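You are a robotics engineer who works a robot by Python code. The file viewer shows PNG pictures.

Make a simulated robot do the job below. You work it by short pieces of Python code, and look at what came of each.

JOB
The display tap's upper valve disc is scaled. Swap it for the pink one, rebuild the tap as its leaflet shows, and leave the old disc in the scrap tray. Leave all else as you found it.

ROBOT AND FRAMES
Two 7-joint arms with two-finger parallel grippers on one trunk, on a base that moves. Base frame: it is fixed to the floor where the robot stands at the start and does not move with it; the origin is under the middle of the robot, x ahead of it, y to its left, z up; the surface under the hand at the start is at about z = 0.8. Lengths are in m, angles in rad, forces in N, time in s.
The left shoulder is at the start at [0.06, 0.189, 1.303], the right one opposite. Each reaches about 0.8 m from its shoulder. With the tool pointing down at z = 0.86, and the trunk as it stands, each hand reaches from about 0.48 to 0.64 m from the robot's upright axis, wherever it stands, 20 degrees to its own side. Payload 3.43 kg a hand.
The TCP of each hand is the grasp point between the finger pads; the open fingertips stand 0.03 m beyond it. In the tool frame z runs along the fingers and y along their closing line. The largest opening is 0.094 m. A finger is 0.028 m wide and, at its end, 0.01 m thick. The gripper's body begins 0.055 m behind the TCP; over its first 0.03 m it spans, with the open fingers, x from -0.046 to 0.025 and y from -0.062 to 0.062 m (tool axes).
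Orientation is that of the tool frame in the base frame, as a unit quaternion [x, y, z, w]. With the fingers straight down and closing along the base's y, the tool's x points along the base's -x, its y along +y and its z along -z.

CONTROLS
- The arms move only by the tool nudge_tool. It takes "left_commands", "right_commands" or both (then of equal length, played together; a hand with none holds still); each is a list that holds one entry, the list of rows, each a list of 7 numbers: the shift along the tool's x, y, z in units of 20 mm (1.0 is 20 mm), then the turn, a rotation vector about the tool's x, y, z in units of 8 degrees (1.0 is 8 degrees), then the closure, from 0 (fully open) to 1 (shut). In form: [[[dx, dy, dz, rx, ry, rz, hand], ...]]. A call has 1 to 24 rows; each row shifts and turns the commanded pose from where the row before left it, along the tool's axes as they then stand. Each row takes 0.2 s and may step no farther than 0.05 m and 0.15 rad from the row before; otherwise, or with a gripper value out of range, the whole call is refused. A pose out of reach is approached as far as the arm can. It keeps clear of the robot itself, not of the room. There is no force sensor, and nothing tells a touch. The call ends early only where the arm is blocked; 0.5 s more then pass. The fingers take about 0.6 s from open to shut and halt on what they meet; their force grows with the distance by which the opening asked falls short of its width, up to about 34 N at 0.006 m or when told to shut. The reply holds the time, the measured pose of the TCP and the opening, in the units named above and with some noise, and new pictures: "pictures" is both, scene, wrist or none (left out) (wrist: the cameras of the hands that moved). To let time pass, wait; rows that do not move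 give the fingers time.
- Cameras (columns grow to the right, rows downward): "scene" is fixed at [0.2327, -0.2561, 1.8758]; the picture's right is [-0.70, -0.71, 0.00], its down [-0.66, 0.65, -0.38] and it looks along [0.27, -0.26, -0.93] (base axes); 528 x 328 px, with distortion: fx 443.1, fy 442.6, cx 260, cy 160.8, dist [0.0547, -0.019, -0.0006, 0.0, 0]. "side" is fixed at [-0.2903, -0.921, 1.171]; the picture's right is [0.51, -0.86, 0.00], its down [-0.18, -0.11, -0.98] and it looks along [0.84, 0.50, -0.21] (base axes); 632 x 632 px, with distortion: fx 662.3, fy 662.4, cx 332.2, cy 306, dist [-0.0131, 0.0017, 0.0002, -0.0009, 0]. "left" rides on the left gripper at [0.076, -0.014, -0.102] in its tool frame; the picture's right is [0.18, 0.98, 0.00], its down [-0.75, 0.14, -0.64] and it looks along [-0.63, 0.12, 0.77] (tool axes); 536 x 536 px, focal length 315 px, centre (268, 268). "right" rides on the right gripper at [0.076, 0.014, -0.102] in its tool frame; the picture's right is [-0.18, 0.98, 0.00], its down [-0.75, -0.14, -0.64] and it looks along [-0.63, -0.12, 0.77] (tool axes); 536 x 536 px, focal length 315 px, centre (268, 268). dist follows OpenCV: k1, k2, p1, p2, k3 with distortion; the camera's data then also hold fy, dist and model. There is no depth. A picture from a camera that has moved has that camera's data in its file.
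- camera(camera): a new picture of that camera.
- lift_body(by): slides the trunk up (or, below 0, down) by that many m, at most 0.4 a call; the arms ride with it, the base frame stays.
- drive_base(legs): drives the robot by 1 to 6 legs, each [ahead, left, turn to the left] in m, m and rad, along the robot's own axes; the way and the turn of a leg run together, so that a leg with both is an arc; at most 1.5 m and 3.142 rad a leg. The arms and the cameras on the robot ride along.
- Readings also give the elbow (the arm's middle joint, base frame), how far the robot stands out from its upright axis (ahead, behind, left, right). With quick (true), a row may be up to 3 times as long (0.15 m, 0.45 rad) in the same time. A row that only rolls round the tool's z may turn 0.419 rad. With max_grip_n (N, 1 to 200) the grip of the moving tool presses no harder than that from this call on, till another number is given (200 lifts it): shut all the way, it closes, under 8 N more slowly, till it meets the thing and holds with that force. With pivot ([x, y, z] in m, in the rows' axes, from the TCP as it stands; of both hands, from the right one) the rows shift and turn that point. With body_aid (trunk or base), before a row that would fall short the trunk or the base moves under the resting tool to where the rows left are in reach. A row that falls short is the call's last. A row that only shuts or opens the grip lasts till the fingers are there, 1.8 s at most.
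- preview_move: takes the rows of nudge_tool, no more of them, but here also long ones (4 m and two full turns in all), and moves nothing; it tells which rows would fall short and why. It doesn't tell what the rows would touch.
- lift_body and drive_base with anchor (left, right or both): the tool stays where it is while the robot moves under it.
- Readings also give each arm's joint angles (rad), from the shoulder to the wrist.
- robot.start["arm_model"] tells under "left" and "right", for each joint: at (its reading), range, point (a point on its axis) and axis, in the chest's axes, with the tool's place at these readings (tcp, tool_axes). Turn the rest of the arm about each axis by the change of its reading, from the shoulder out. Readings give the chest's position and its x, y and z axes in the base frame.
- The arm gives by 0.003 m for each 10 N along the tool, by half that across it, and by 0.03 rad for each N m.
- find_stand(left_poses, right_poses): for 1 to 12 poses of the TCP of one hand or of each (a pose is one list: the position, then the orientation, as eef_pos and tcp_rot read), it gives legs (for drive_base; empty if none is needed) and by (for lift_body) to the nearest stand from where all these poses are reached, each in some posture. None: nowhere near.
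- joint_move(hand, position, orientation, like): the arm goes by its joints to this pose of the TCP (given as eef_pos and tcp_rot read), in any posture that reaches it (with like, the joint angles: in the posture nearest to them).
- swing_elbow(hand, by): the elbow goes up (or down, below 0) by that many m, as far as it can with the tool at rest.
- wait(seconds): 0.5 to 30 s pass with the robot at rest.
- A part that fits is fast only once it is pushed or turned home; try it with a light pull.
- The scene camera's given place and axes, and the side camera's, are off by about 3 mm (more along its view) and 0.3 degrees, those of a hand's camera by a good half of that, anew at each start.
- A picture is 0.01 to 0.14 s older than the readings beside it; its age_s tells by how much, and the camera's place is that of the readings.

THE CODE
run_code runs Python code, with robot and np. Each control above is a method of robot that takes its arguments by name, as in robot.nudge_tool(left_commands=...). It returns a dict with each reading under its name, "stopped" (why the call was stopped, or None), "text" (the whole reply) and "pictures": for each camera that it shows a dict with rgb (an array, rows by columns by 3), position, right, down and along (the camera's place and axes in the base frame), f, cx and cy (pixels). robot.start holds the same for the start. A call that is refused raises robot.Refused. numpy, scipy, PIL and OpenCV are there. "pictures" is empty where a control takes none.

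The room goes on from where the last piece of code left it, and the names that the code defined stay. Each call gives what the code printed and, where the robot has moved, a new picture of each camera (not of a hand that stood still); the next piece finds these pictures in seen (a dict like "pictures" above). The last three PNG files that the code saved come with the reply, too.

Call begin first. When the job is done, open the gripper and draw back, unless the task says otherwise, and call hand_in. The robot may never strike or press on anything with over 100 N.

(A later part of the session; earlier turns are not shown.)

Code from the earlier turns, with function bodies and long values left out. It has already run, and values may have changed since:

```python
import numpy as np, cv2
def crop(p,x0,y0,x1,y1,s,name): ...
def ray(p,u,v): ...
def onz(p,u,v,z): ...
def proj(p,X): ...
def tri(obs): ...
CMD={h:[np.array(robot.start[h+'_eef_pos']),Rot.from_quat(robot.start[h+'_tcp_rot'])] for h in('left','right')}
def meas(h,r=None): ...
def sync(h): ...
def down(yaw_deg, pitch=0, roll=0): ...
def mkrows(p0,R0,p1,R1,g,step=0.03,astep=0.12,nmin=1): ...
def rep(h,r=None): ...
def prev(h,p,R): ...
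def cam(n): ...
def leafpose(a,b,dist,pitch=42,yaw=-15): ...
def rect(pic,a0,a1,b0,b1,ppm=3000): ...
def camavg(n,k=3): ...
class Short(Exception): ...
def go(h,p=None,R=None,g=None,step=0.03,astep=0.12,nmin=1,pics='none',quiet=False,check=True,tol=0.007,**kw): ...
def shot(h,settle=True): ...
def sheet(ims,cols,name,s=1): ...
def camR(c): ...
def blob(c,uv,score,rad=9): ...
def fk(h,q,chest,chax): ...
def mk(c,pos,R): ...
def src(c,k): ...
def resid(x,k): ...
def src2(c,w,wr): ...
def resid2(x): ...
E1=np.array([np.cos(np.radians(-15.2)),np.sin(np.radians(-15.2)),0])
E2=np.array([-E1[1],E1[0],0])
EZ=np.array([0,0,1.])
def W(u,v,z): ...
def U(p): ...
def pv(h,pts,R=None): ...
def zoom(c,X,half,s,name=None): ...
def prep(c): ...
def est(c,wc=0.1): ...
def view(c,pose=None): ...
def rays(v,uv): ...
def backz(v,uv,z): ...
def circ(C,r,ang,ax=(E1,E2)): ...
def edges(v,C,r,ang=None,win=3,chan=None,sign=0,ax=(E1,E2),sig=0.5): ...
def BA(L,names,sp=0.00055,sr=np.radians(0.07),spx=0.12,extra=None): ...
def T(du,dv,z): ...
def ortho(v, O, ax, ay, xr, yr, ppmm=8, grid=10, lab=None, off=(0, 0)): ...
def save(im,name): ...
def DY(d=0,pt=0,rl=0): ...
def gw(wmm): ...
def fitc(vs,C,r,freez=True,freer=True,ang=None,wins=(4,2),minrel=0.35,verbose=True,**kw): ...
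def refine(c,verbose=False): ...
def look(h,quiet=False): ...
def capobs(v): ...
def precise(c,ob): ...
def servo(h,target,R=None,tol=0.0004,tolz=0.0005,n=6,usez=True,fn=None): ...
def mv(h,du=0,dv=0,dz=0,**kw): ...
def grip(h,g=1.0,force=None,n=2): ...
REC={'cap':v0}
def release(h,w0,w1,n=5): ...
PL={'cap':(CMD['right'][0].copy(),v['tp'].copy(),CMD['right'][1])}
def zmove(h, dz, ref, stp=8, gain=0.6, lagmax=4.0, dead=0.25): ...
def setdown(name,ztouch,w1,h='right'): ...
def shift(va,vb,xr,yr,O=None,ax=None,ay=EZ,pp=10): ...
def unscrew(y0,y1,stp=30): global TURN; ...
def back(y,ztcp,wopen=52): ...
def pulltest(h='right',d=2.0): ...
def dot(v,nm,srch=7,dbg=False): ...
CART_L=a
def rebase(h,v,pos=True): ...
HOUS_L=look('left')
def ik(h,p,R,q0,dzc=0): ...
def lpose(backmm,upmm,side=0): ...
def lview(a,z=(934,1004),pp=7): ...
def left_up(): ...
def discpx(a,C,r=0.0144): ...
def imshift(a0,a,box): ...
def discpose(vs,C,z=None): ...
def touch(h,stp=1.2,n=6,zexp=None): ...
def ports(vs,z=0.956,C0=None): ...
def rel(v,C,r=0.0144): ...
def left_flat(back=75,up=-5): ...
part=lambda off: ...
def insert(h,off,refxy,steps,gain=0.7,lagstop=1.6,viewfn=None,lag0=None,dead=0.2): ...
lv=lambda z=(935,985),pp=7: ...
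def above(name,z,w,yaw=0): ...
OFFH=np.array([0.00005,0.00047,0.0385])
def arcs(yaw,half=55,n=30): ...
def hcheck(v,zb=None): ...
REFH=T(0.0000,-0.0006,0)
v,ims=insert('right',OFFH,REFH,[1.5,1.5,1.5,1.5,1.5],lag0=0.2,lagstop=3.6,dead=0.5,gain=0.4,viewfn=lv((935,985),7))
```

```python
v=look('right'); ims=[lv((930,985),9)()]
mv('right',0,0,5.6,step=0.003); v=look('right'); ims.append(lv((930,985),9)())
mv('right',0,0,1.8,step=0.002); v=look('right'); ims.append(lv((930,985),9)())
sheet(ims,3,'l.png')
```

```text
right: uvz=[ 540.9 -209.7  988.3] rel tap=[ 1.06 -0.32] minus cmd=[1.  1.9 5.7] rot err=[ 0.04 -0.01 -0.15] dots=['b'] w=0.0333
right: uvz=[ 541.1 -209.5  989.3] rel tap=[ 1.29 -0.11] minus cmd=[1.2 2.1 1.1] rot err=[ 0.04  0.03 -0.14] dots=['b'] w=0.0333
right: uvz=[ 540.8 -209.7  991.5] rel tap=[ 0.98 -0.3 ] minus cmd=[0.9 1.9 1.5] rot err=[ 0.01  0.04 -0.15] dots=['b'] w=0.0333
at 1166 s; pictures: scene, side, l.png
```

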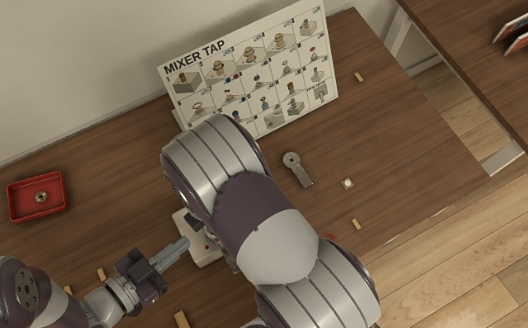

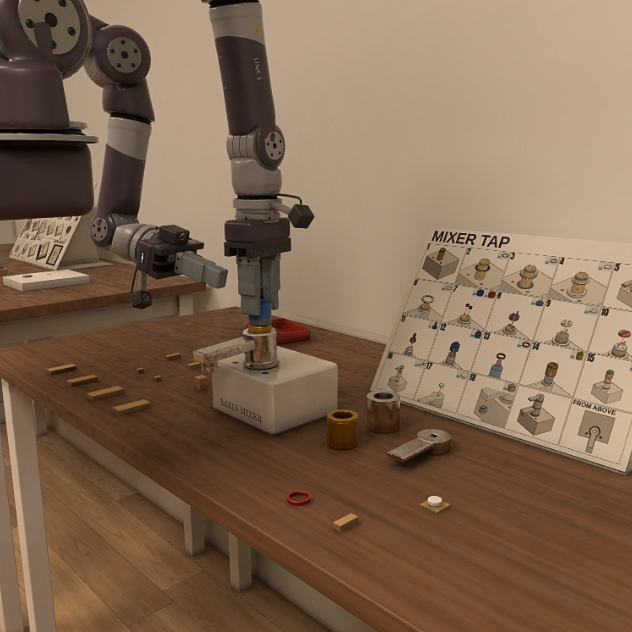

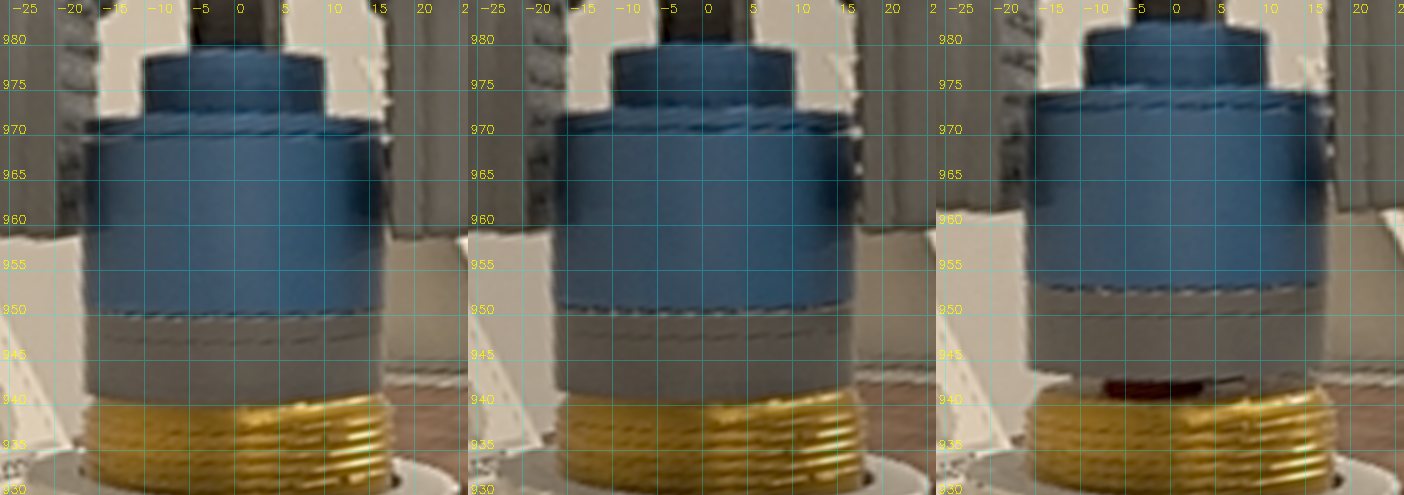

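```python
v,ims=insert('right',OFFH,T(0.0001,-0.0003,0),[1.5,1.5,1.2],lag0=0.3,lagstop=1.8,dead=0.35,gain=0.6,viewfn=lv((930,985),9))
sheet(ims,3,'l.png')
```

```text
part z=950.5 tcp z=989.0 off=[-0.58  0.14] minus cmd=[0.2 2.2 0.5] rot=[ 0.02  0.05 -0.15] ['b'] w=0.0333
  part z=950.1 tcp z=988.6 off=[-0.05  0.22] minus cmd=[0.4 2.4 1.5] rot=[-0.06  0.03 -0.11] ['b'] w=0.0333
  part z=949.5 tcp z=988.0 off=[-0.09  0.41] minus cmd=[0.3 2.6 2.2] rot=[-0.07  0.04 -0.15] ['b'] w=0.0333
  contact
at 1171 s; pictures: scene, side, l.png
```

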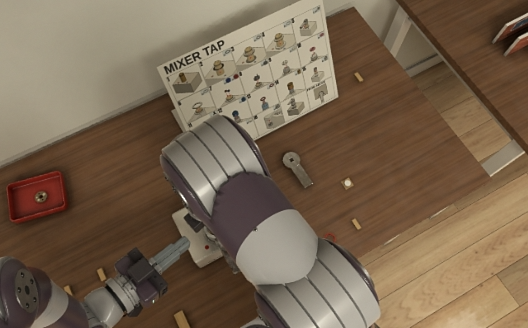

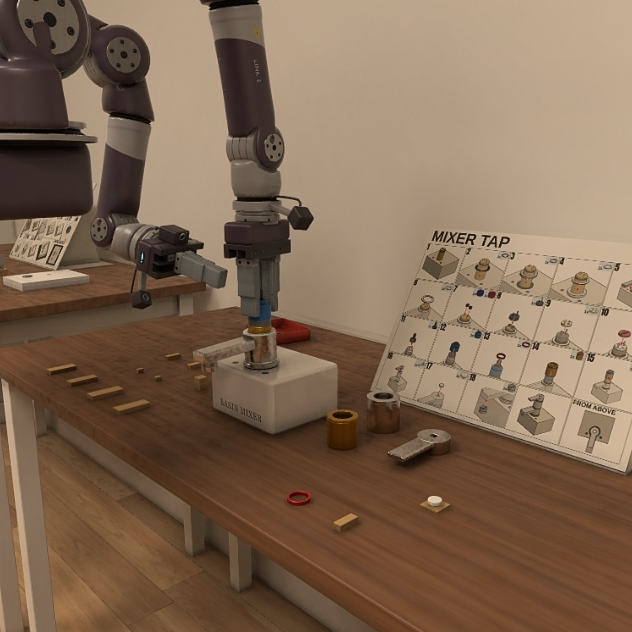

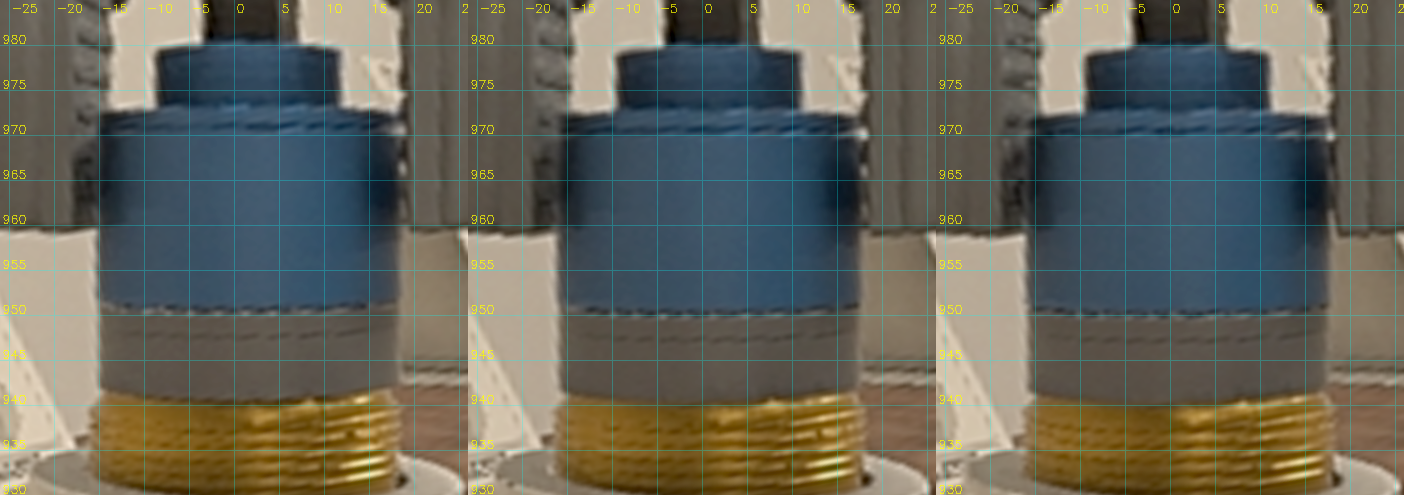

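```python
mv('right',0,0,1.0,step=0.002); v=look('right')
print(release('right',32,50,6)); v=look('right')
mv('right',0,0,45,step=0.012); v105=look('right')
fitc([v105],T(0,0,0.979),0.0103,freez=False,wins=(2,1.5))
go('right',R=DY(0),quiet=True); v0=look('right')
fitc([v0],T(0,0,0.979),0.0103,freez=False,wins=(2,1.5))
fitc([v0,v105],T(0,0,0.979),0.0103,freez=True,wins=(2,1.5))
a=look('left'); HOUS2_L=a
sheet([lview(HOUS_L,(925,1000),8),lview(a,(925,1000),8)],2,'l.png')
save(ortho(v0,T(0,0,0.995),-E2,E1,(-25,25),(-40,15),10,grid=5),'r.png')
```

```text
right: uvz=[ 540.4 -209.1  988.6] rel tap=[0.61 0.31] minus cmd=[0.5 2.6 1.8] rot err=[-0.06  0.02 -0.12] dots=['b'] w=0.0333
0.049
right: uvz=[ 540.7 -209.2  986.9] rel tap=[0.85 0.23] minus cmd=[0.7 2.5 0. ] rot err=[-0.14 -0.01 -0.18] dots=['b'] w=0.049
right: uvz=[ 539.7 -209.8 1032.1] rel tap=[-0.1  -0.45] minus cmd=[-0.3  1.8  0.3] rot err=[-0.12  0.01 -0.21] dots=['b'] w=0.049
circle [ 540.47 -209.05  979.  ] rel tap [0.67 0.35] r 10.28 mad 0.15 n 28
right: uvz=[ 540.2 -210.1 1032. ] rel tap=[ 0.45 -0.68] minus cmd=[0.3 1.6 0.2] rot err=[0.1  0.09 0.27] dots=['b', 'r'] w=0.049
circle [ 539.72 -209.25  979.  ] rel tap [-0.08  0.15] r 10.54 mad 0.07 n 30
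circle [ 540.26 -208.97  977.83] rel tap [0.46 0.43] r 10.32 mad 0.14 n 56
left: uvz=[ 513.7 -119.1 1011.2] rel tap=[-26.12  90.31] minus cmd=[-1.9 -1.2  1.2] rot err=[ 0.19 -0.23 -0.04] dots=[] w=0.0003
at 1181 s; pictures: scene, right, side, l.png, r.png
```

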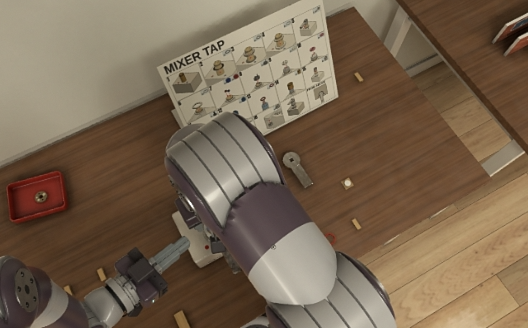

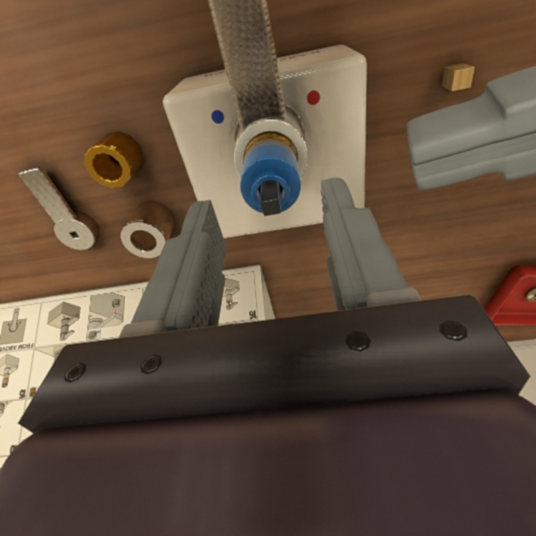

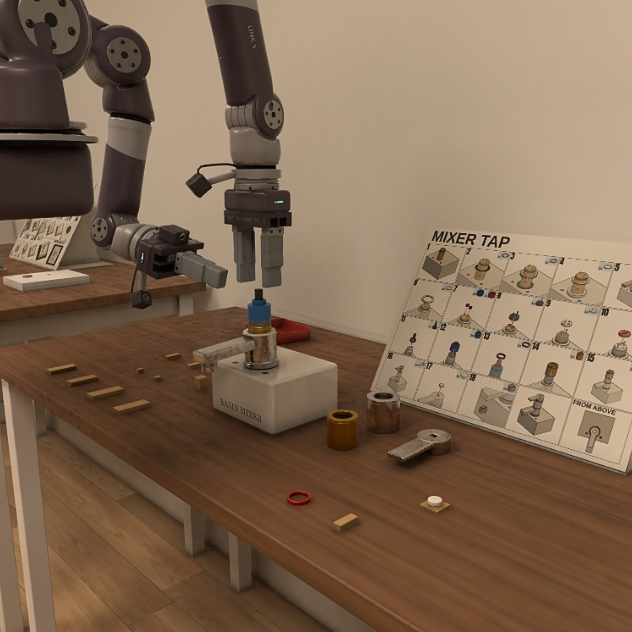

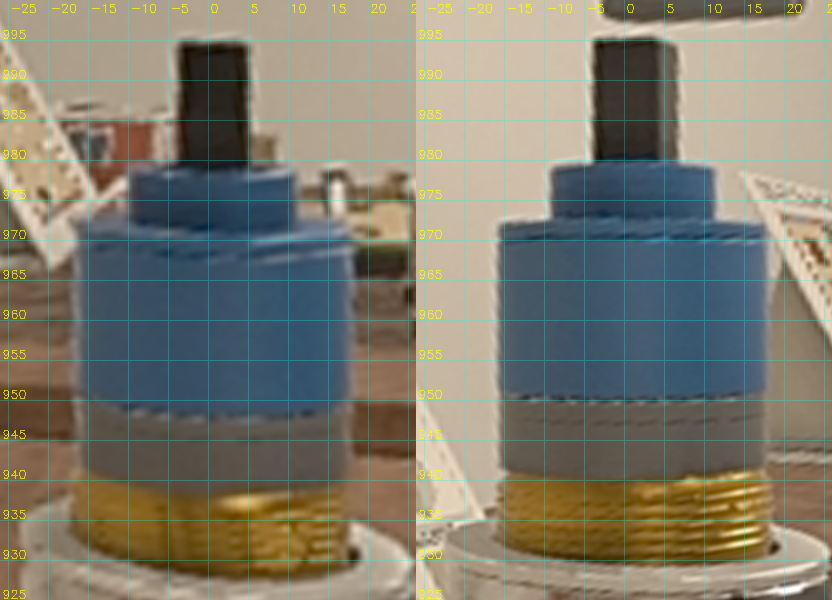

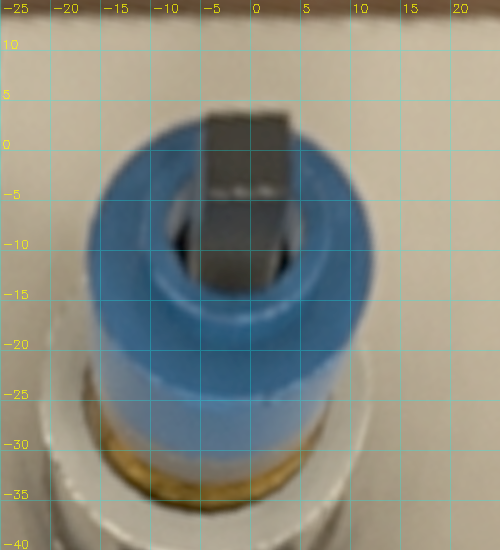

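```python
print(PL.keys(), [k for k in REC])
mv('right',0,0,15)
name=[k for k in PL if 'ring' in k or 'red' in k][0]; print(name)
v=above(name,0.87,42)
p=PL[name][1]
C,r=fitc([v],[p[0],p[1],0.805],0.013,freez=False,wins=(4,2))
save(ortho(v,np.array([p[0],p[1],0.805]),-E2,E1,(-25,25),(-25,25),12,grid=5),'r.png')
```

```text
dict_keys(['cap', 'lever', 'shroud', 'nut', 'ring', 'housing', 'stem', 'A']) ['cap', 'lever', 'lever_up', 'shroud', 'nut', 'nut_up', 'ring', 'housing', 'housing2', 'stem', 'stem_up', 'old', 'old_up']
ring
right: uvz=[ 409.2 -443.5  869.7] rel tap=[-130.56 -234.07] minus cmd=[ 0.9 -0.7 -0.3] rot err=[ 0.08 -0.1  -0.14] dots=[] w=0.0424
circle [ 407.46 -442.14  805.  ] rel tap [-132.34 -232.74] r 12.09 mad 0.12 n 36
at 1187 s; pictures: scene, right, side, r.png
```

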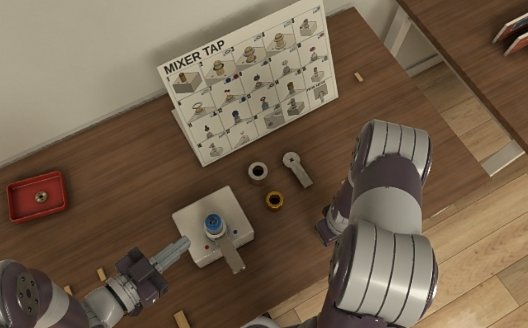

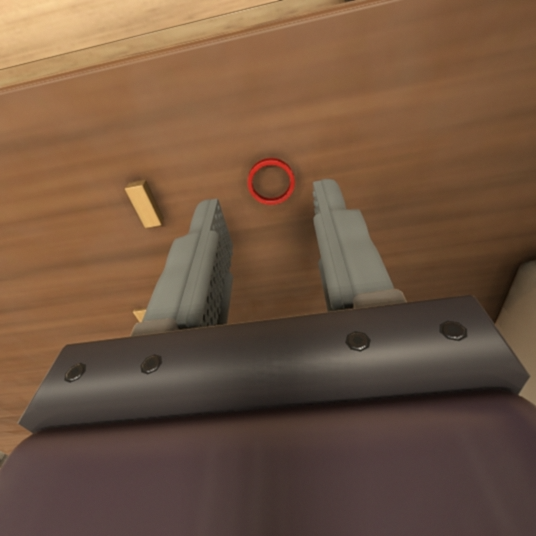

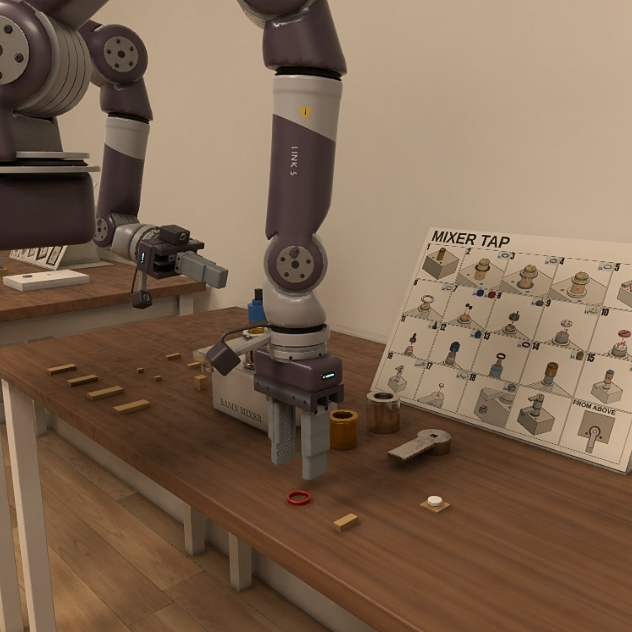

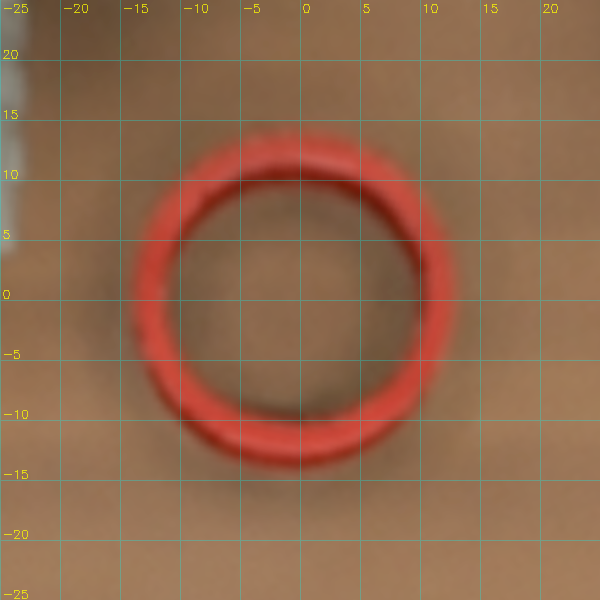

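```python
print(U(PL['ring'][0]),U(PL['ring'][1]))
RC=np.array([p[0],p[1],0])+W(0.0005,0.0003,0)
v1=servo('right',RC+EZ*0.838-E2*0.00047,n=4)
C,r=fitc([v1],RC+EZ*0.804,0.0132,freez=False,wins=(1.5,1),chan=[1,-1,0],sign=-1)
C2,r2=fitc([v1],RC+EZ*0.804,0.0108,freez=False,wins=(1.5,1),chan=[1,-1,0],sign=1)
save(ortho(v1,RC+EZ*0.804,-E2,E1,(-25,25),(-25,25),12,grid=5),'r.png')
save(lview(CART_L,(925,1000),8),'l.png')
```

```text
[ 0.41   -0.445   0.8315] [ 0.4084 -0.4427  0.8309]
right servo 3: err=[-0.04 -0.4  -0.12] uvz=[ 408.8 -443.3  837.9] minus cmd=[ 1.2  1.3 -0.1] rot err=[ 0.04 -0.1  -0.13] dots=[] w=0.0424
circle [ 409.71 -442.74  804.  ] rel tap [-130.09 -233.34] r 13.42 mad 0.07 n 34
circle [ 409.71 -442.71  804.  ] rel tap [-130.09 -233.31] r 10.94 mad 0.06 n 35
at 1191 s; pictures: scene, right, side, r.png, l.png
```

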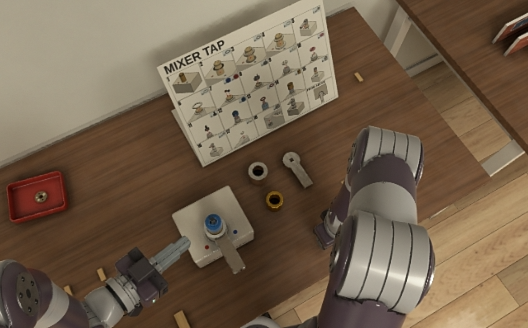

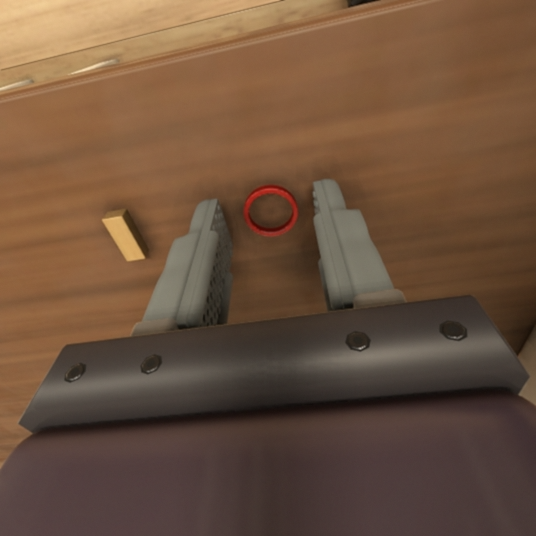

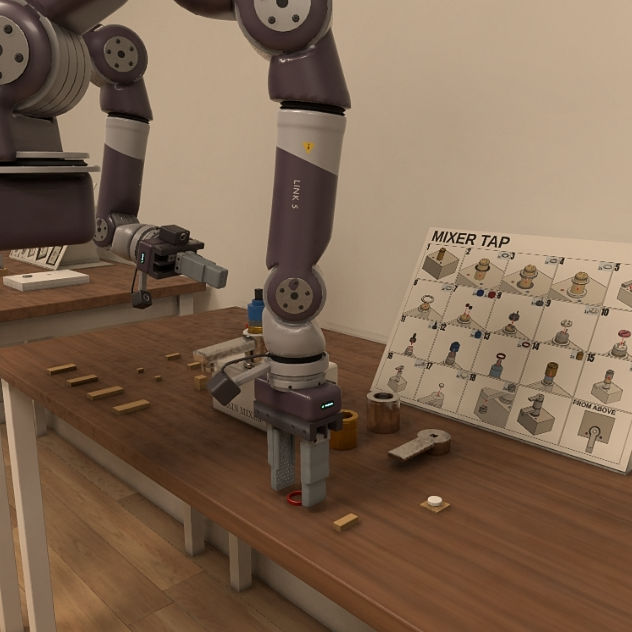

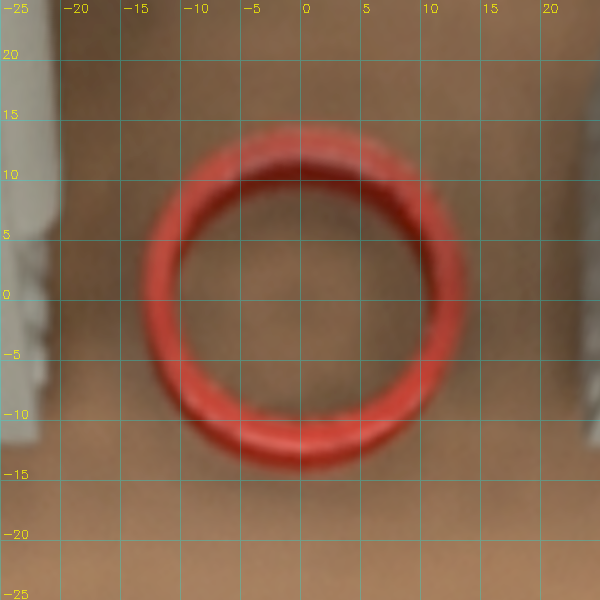

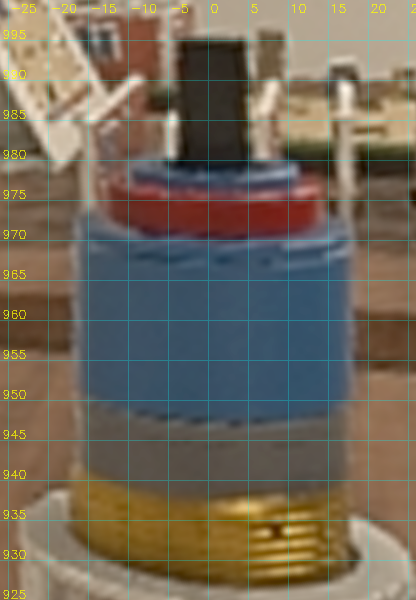

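```python
tgt=W(0.4092,-0.4427-0.00047,0.8325)
v1=servo('right',tgt,n=4)
mv('right',0,0,-1.8,step=0.002); v=look('right')
if v['tp'][2]>0.8308:
    mv('right',0,0,-0.9,step=0.002); v=look('right')
print(grip('right',1.0,15,6)); v2=look('right')
C,r=fitc([v2],RC+EZ*0.8045,0.0108,freez=False,wins=(2,1),chan=[1,-1,0],sign=1)
offn=v2['tR'].inv().apply(C-v2['tp']); print('off',offn*1000)
mv('right',0,0,12,step=0.004); v3=look('right')
Cn=v3['tp']+v3['tR'].apply(offn)
C,r=fitc([v3],Cn,0.0108,freez=False,wins=(2,1),chan=[1,-1,0],sign=1); print('off',v3['tR'].inv().apply(C-v3['tp'])*1000)
save(ortho(v3,Cn,-E2,E1,(-25,25),(-25,25),12,grid=5),'r.png')
```

```text
right servo 3: err=[-0.29  0.13 -1.16] uvz=[ 408.9 -443.   831.3] minus cmd=[ 0.9  2.  -0.9] rot err=[ 0.09 -0.08 -0.13] dots=[] w=0.0424
right: uvz=[ 408.9 -444.   829.9] rel tap=[-130.88 -234.62] minus cmd=[ 0.9  1.  -0.5] rot err=[ 0.04 -0.1  -0.17] dots=[] w=0.0423
0.0253
right: uvz=[ 408.6 -444.3  830.1] rel tap=[-131.19 -234.91] minus cmd=[ 0.6  0.7 -0.3] rot err=[ 0.07 -0.05 -0.17] dots=[] w=0.0253
circle [ 409.11 -443.89  804.5 ] rel tap [-130.69 -234.49] r 11.06 mad 0.05 n 25
off [-0.4685  0.3886 25.5696]
right: uvz=[ 409.6 -444.4  840.6] rel tap=[-130.17 -235.04] minus cmd=[ 1.6  0.6 -1.8] rot err=[ 0.06 -0.11 -0.16] dots=[] w=0.0253
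circle [ 410.02 -444.05  815.03] rel tap [-129.78 -234.65] r 10.85 mad 0.02 n 22
off [-0.3428  0.36   25.5693]
at 1200 s; pictures: scene, right, side, r.png
```

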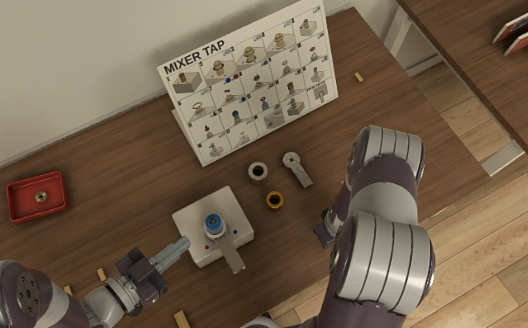

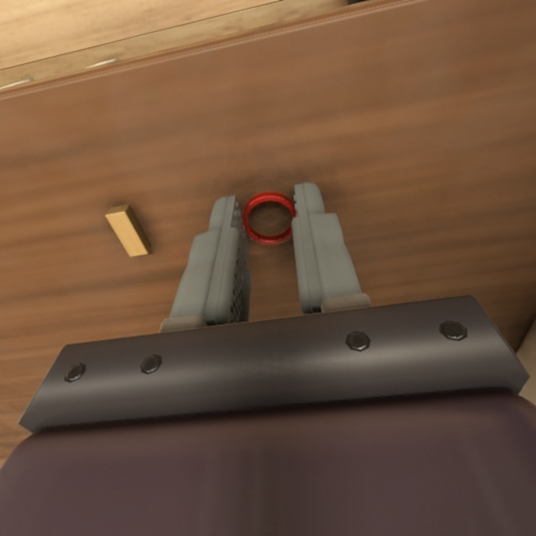

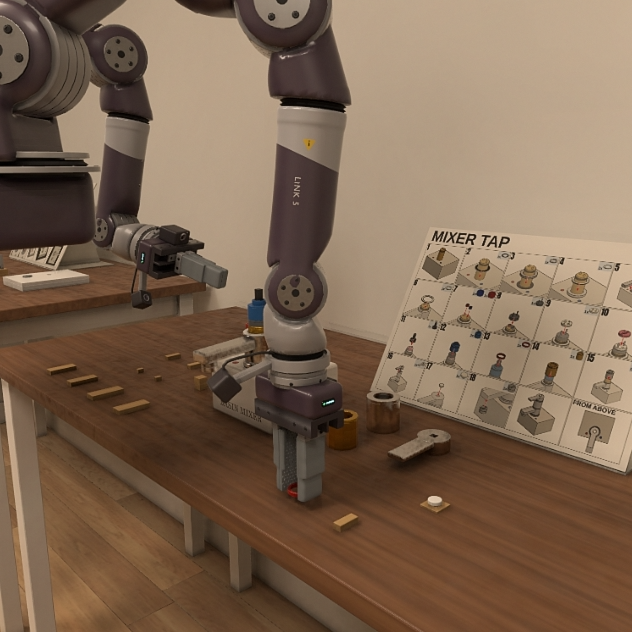

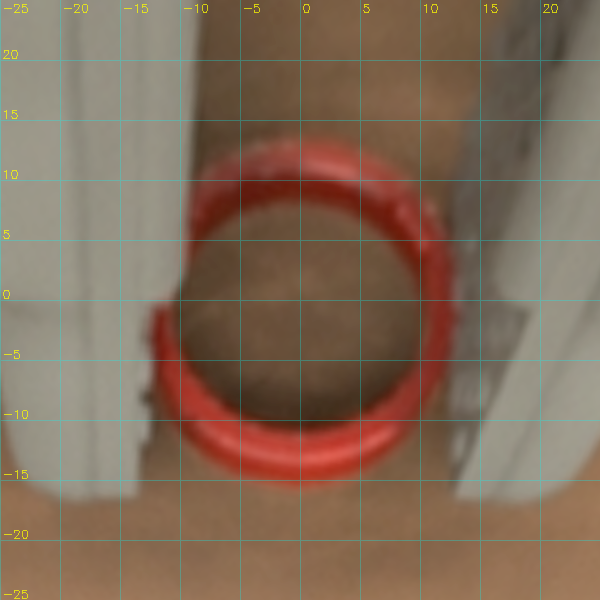

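```python
OFFR=np.array([-0.0003,0.00042,0.0301])
go('right',[CMD['right'][0][0],CMD['right'][0][1],1.045],quiet=True,step=0.02)
go('right',T(0,-0.06,1.045),DY(105),quiet=True,step=0.02)
go('right',T(0,0,1.045),quiet=True,step=0.02)
REFR=T(0.0003,0.0002,0)
v=servo('right',T(0.0003,0.0002,1.001),fn=part(OFFR),n=4)
v,ims=insert('right',OFFR,REFR,[6,6,5],lag0=0.7,lagstop=1.8,dead=0.3)
a=look('left'); save(lview(a,(955,1005),12),'l.png')
AX=W(np.cos(np.radians(15)),np.sin(np.radians(15)),0); AY=W(-np.sin(np.radians(15)),np.cos(np.radians(15)),0)
save(ortho(v,T(0,0,0.979),AX,AY,(-25,25),(-25,25),12,grid=5),'r.png')
```

```text
right servo 3: err=[ 1.04 -0.03  0.76] uvz=[ 541.6 -209.4 1031.9] minus cmd=[0.6 3.  0. ] rot err=[-0.   -0.03  0.03] dots=['b'] w=0.0253
  part z=995.7 tcp z=1025.8 off=[ 0.17 -0.91] minus cmd=[ 0.4  2.1 -0. ] rot=[-0.02 -0.01  0.09] ['b'] w=0.0253
  part z=989.8 tcp z=1019.9 off=[-0.15  0.49] minus cmd=[0.1 2.9 0.1] rot=[-0.04 -0.05  0.08] ['b'] w=0.0253
  part z=984.7 tcp z=1014.8 off=[-0.35  0.1 ] minus cmd=[-0.1  2.8 -0.1] rot=[-0.01 -0.02  0.06] ['b'] w=0.0253
left: uvz=[ 514.5 -118.6 1011.5] rel tap=[-25.3   90.84] minus cmd=[-1.1 -0.7  1.4] rot err=[ 0.13 -0.21  0.08] dots=[] w=0.0003
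at 1216 s; pictures: scene, right, side, l.png, r.png
```

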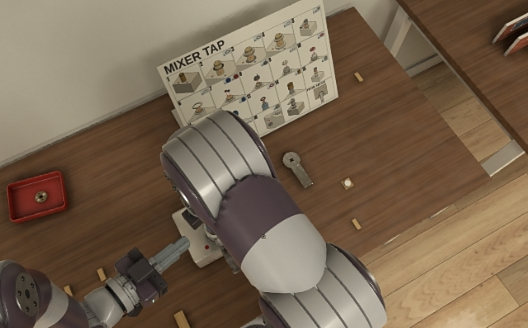

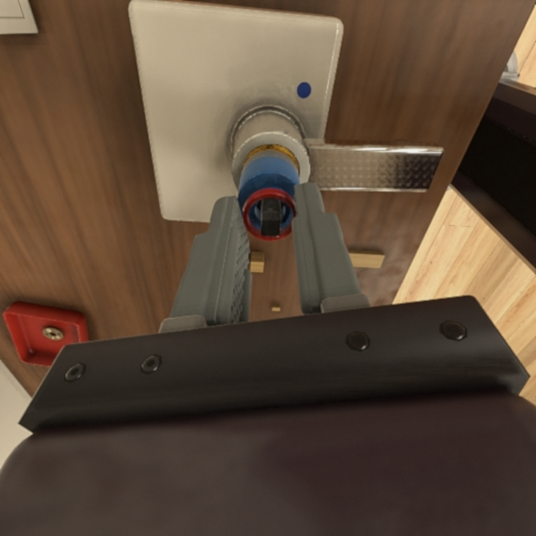

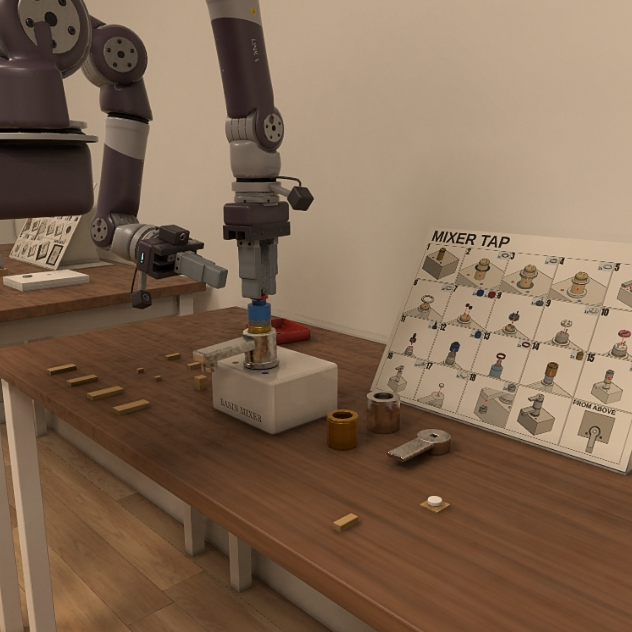

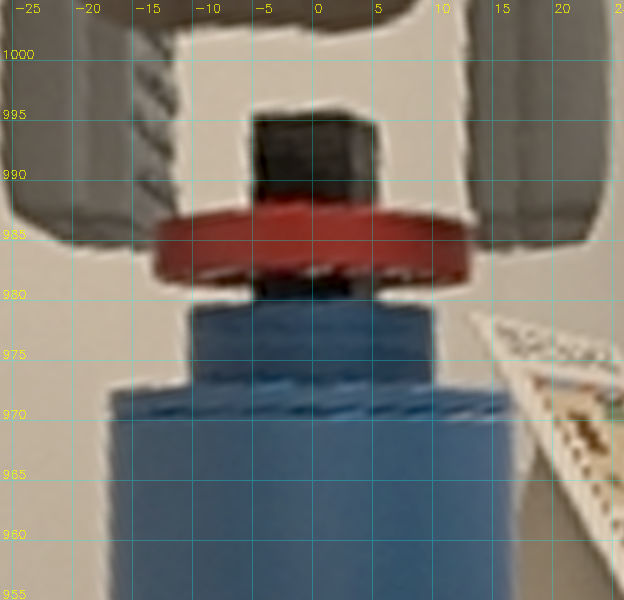

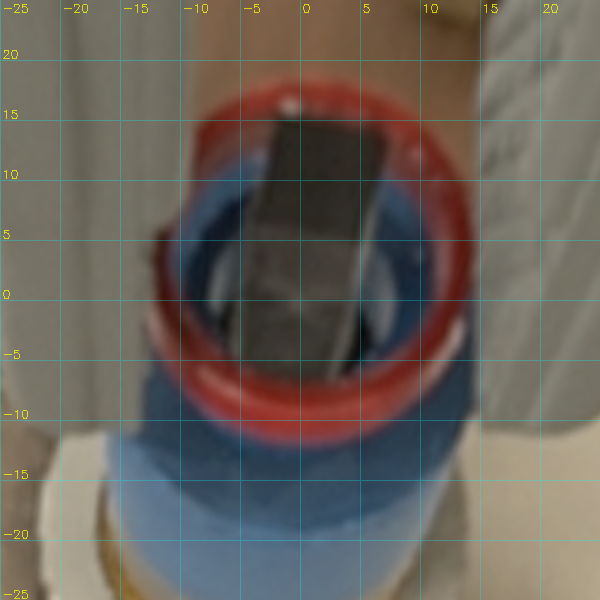

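```python
full=np.linspace(0,2*np.pi,60,endpoint=False)
near=arcs(97,55,24); far=arcs(97+180,55,24)
zt=v['tp'][2]-0.0282
Ca,_=fitc([v],T(0.0003,0.0,zt-0.005),0.0132,freez=False,freer=False,ang=near,wins=(2,1),chan=[1,-0.5,-0.5],sign=-1)
Cb,_=fitc([v],T(0.0003,0.0,zt),0.0108,freez=False,freer=False,ang=near,wins=(2,1),chan=[1,-0.5,-0.5],sign=1)
Cc,_=fitc([v],T(0.0003,0.0,zt),0.0132,freez=False,freer=False,ang=far,wins=(2,1),chan=[1,-1,0],sign=-1)
for C in (Ca,Cb,Cc): print(v['tR'].inv().apply(C-v['tp'])*1000)
Cg,_=fitc([v],T(0.0003,0.0,0.941),0.0165,freez=False,freer=False,ang=near,wins=(2,1),chan=[1,0,-1],sign=1)
Cs,_=fitc([v],T(0.0003,0.0,0.972),0.0163,freez=False,freer=False,ang=near,wins=(2,1),chan=[0,0,1],sign=1)
save(ortho(v,T(0,0,zt),AX,AY,(-25,25),(-25,25),12,grid=5),'r.png')
```

```text
circle [ 539.89 -209.26  981.55] rel tap [0.09 0.14] r 13.2 mad 0.05 n 24
circle [ 539.92 -209.51  986.55] rel tap [ 0.12 -0.11] r 10.8 mad 0.05 n 24
circle [ 539.88 -209.31  986.55] rel tap [0.08 0.09] r 13.2 mad 0.06 n 22
[-0.1137  0.3286 33.1999]
[ 0.1383  0.3617 28.1999]
[-0.0625  0.3476 28.1999]
circle [ 539.81 -209.09  941.  ] rel tap [0.01 0.31] r 16.5 mad 0.04 n 23
circle [ 540.01 -209.3   972.  ] rel tap [0.21 0.1 ] r 16.3 mad 0.04 n 23
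at 1216 s; pictures: r.png
```

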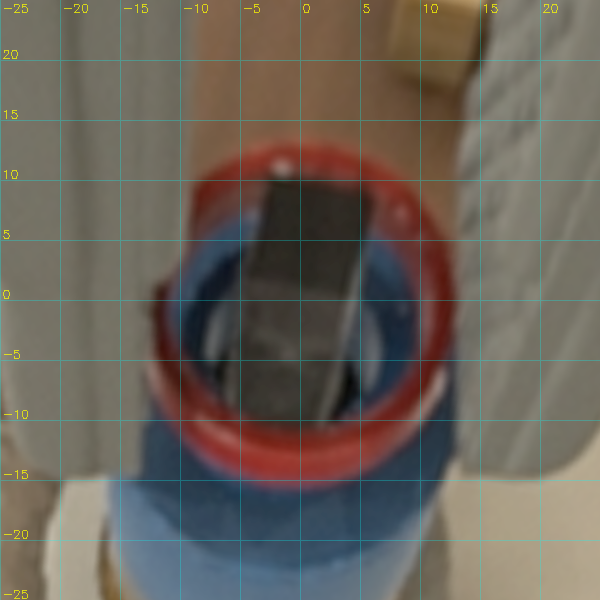

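```python
OFFR=np.array([0.0,0.00035,0.0332]); REFR=T(0.00015,0.0001,0)
v,ims=insert('right',OFFR,REFR,[1.5,1.5,1.5,2,2,1.5],lag0=0.0,lagstop=1.5,dead=0.3,gain=0.6,viewfn=lv((960,1000),8))
sheet(ims,3,'l.png')
```

```text
part z=979.9 tcp z=1013.1 off=[0.13 0.18] minus cmd=[ 0.1  3.1 -0.2] rot=[-0.01 -0.03  0.06] ['b'] w=0.0253
  part z=978.9 tcp z=1012.1 off=[-0.26 -0.34] minus cmd=[-0.3  2.5  0.2] rot=[-0.01 -0.04  0.04] ['b'] w=0.0253
  part z=977.4 tcp z=1010.6 off=[-0.1   0.17] minus cmd=[-0.2  2.9  0.3] rot=[-0.02 -0.05  0.08] ['b'] w=0.0253
  part z=975.2 tcp z=1008.4 off=[ 0.55 -0.52] minus cmd=[0.5 2.2 0.1] rot=[-0.04 -0.02  0.07] ['b'] w=0.0253
  part z=973.2 tcp z=1006.4 off=[-0.29  0.29] minus cmd=[-0.   2.7  0.1] rot=[-0.04 -0.04  0.06] ['b'] w=0.0253
  part z=971.9 tcp z=1005.1 off=[ 0.11 -0.3 ] minus cmd=[0.4 2.1 0.3] rot=[-0.04 -0.11  0.05] ['b'] w=0.0253
at 1226 s; pictures: scene, right, side, l.png
```

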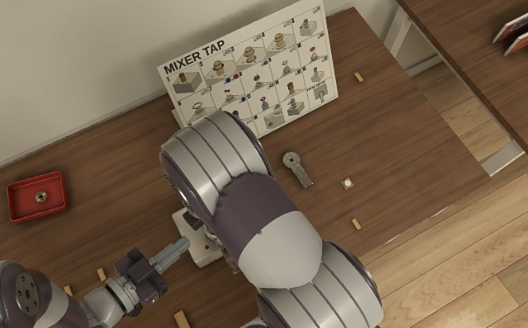

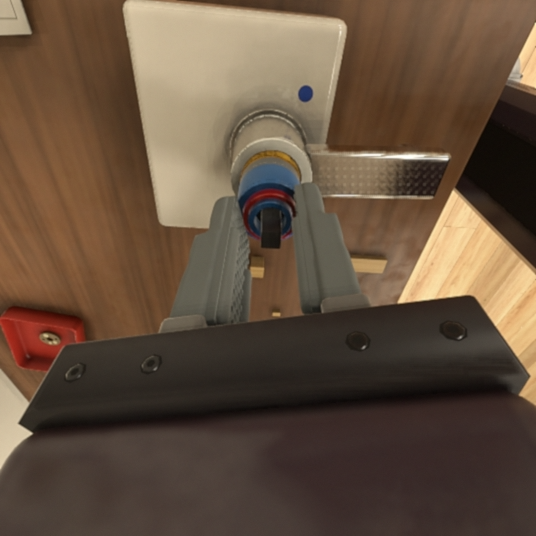

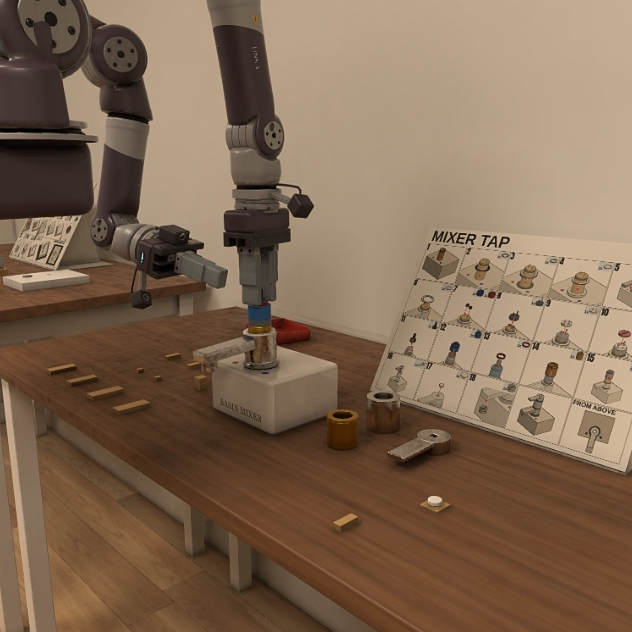

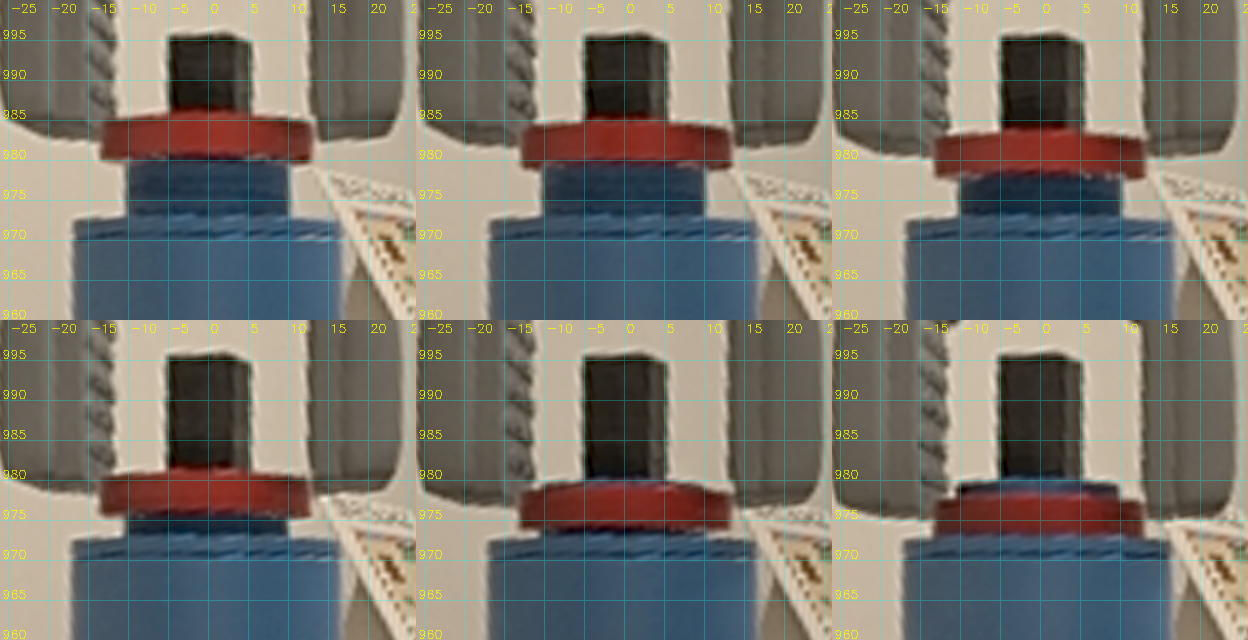

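```python
mv('right',0,0,-1.5,step=0.002); v=look('right')
mv('right',0,0,0.8,step=0.002)
print(release('right',24,44,6)); v=look('right')
mv('right',0,0,35,step=0.012); v105=look('right')
go('right',R=DY(0),quiet=True); v0=look('right')
fitc([v0],T(0,0,0.977),0.0132,freez=False,wins=(2,1.5),chan=[1,0,-1],sign=-1)
a=look('left'); CART2_L=a
sheet([lview(CART_L,(925,1000),8),lview(a,(925,1000),8)],2,'l.png')
save(ortho(v0,T(0,0,0.977),-E2,E1,(-25,25),(-35,20),10,grid=5),'r.png')
```

```text
right: uvz=[ 540.3 -209.3 1004.8] rel tap=[0.54 0.08] minus cmd=[0.4 2.3 1.5] rot err=[-0.06 -0.06  0.05] dots=['b'] w=0.0253
0.0431
right: uvz=[ 540.9 -209.4 1004.3] rel tap=[ 1.12 -0.04] minus cmd=[0.9 2.1 0.2] rot err=[-0.2  -0.09  0.03] dots=['b'] w=0.0431
right: uvz=[ 540.  -208.9 1038.5] rel tap=[0.17 0.52] minus cmd=[-0.   2.7 -0.6] rot err=[-0.25 -0.08  0.06] dots=['b'] w=0.0431
right: uvz=[ 540.6 -209.  1039.4] rel tap=[0.77 0.42] minus cmd=[0.6 2.6 0.2] rot err=[-0.18 -0.2   0.08] dots=['b', 'r'] w=0.0431
circle [ 539.35 -209.09  977.  ] rel tap [-0.45  0.31] r 13.56 mad 0.1 n 28
left: uvz=[ 514.6 -118.5 1011.5] rel tap=[-25.24  90.91] minus cmd=[-1.1 -0.6  1.5] rot err=[ 0.12 -0.24  0.08] dots=[] w=0.0003
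at 1236 s; pictures: scene, right, side, l.png, r.png
```

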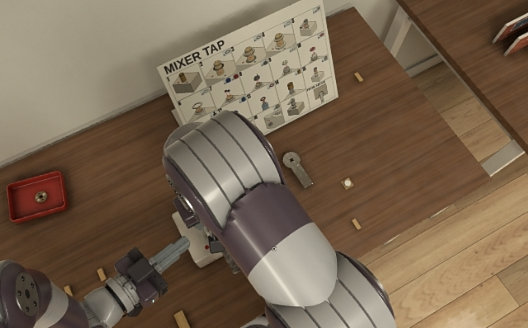

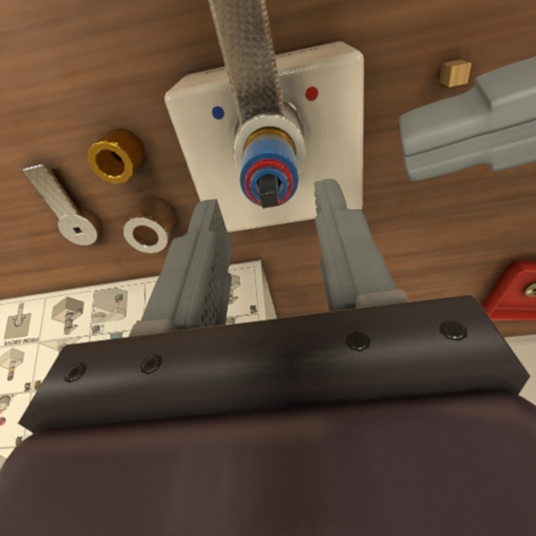

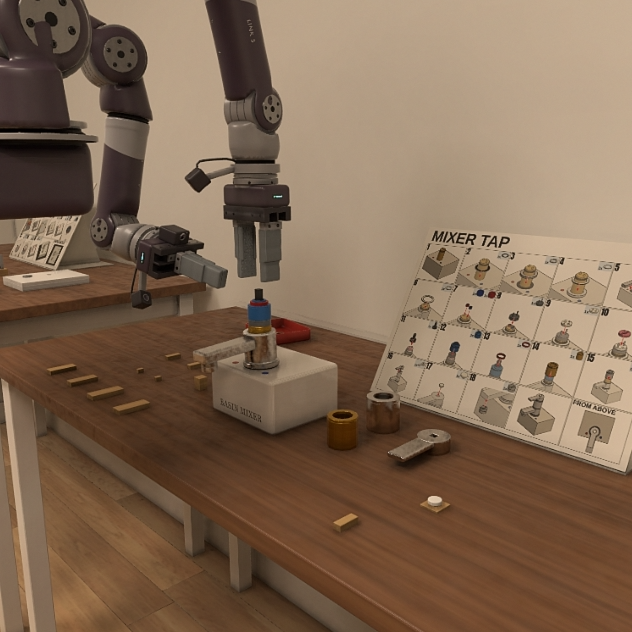

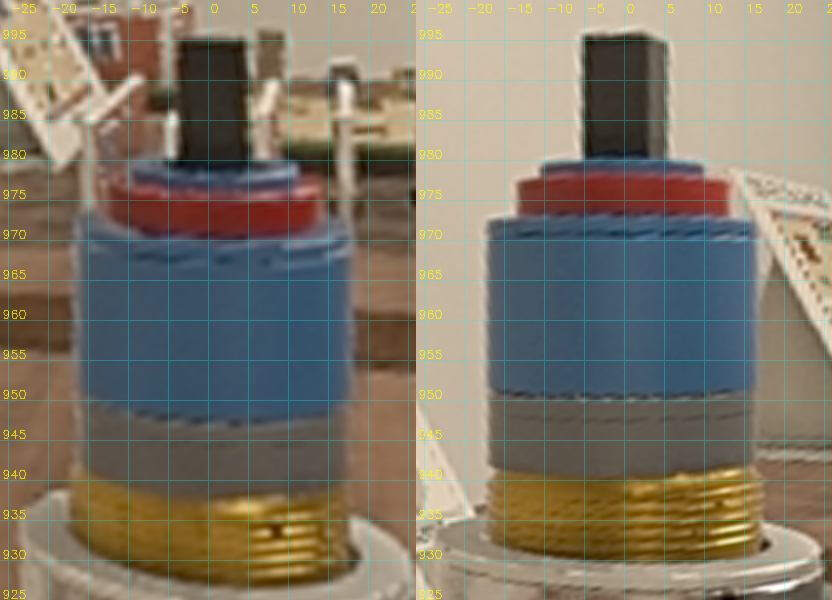

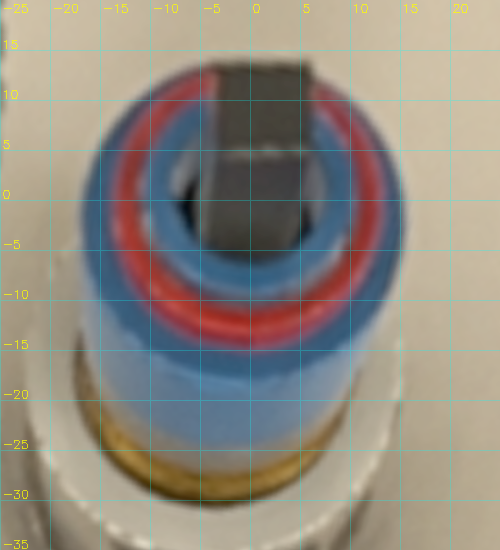

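```python
mv('right',0,0,8)
v=above('nut',0.895,56)
p=PL['nut'][1]; print(U(PL['nut'][0]),U(p))
C,r=fitc([v],[p[0],p[1],0.8437],0.0138,freez=False,wins=(3,2))
C2,r2=fitc([v],[p[0],p[1],0.8437],0.0206,freez=False,wins=(3,2))
save(ortho(v,np.array([p[0],p[1],0.8437]),-E2,E1,(-28,28),(-40,28),10,grid=5),'r.png')
```

```text
right: uvz=[ 553.1 -368.7  896. ] rel tap=[  13.3  -159.26] minus cmd=[1.4 0.1 1. ] rot err=[-0.17 -0.14  0.13] dots=[] w=0.0551
[ 0.555  -0.37    0.8493] [ 0.5517 -0.3688  0.8493]
circle [ 551.14 -368.87  843.7 ] rel tap [  11.34 -159.47] r 13.43 mad 0.13 n 40
circle [ 551.18 -368.95  843.7 ] rel tap [  11.38 -159.55] r 20.52 mad 0.11 n 39
at 1241 s; pictures: scene, right, side, r.png
```

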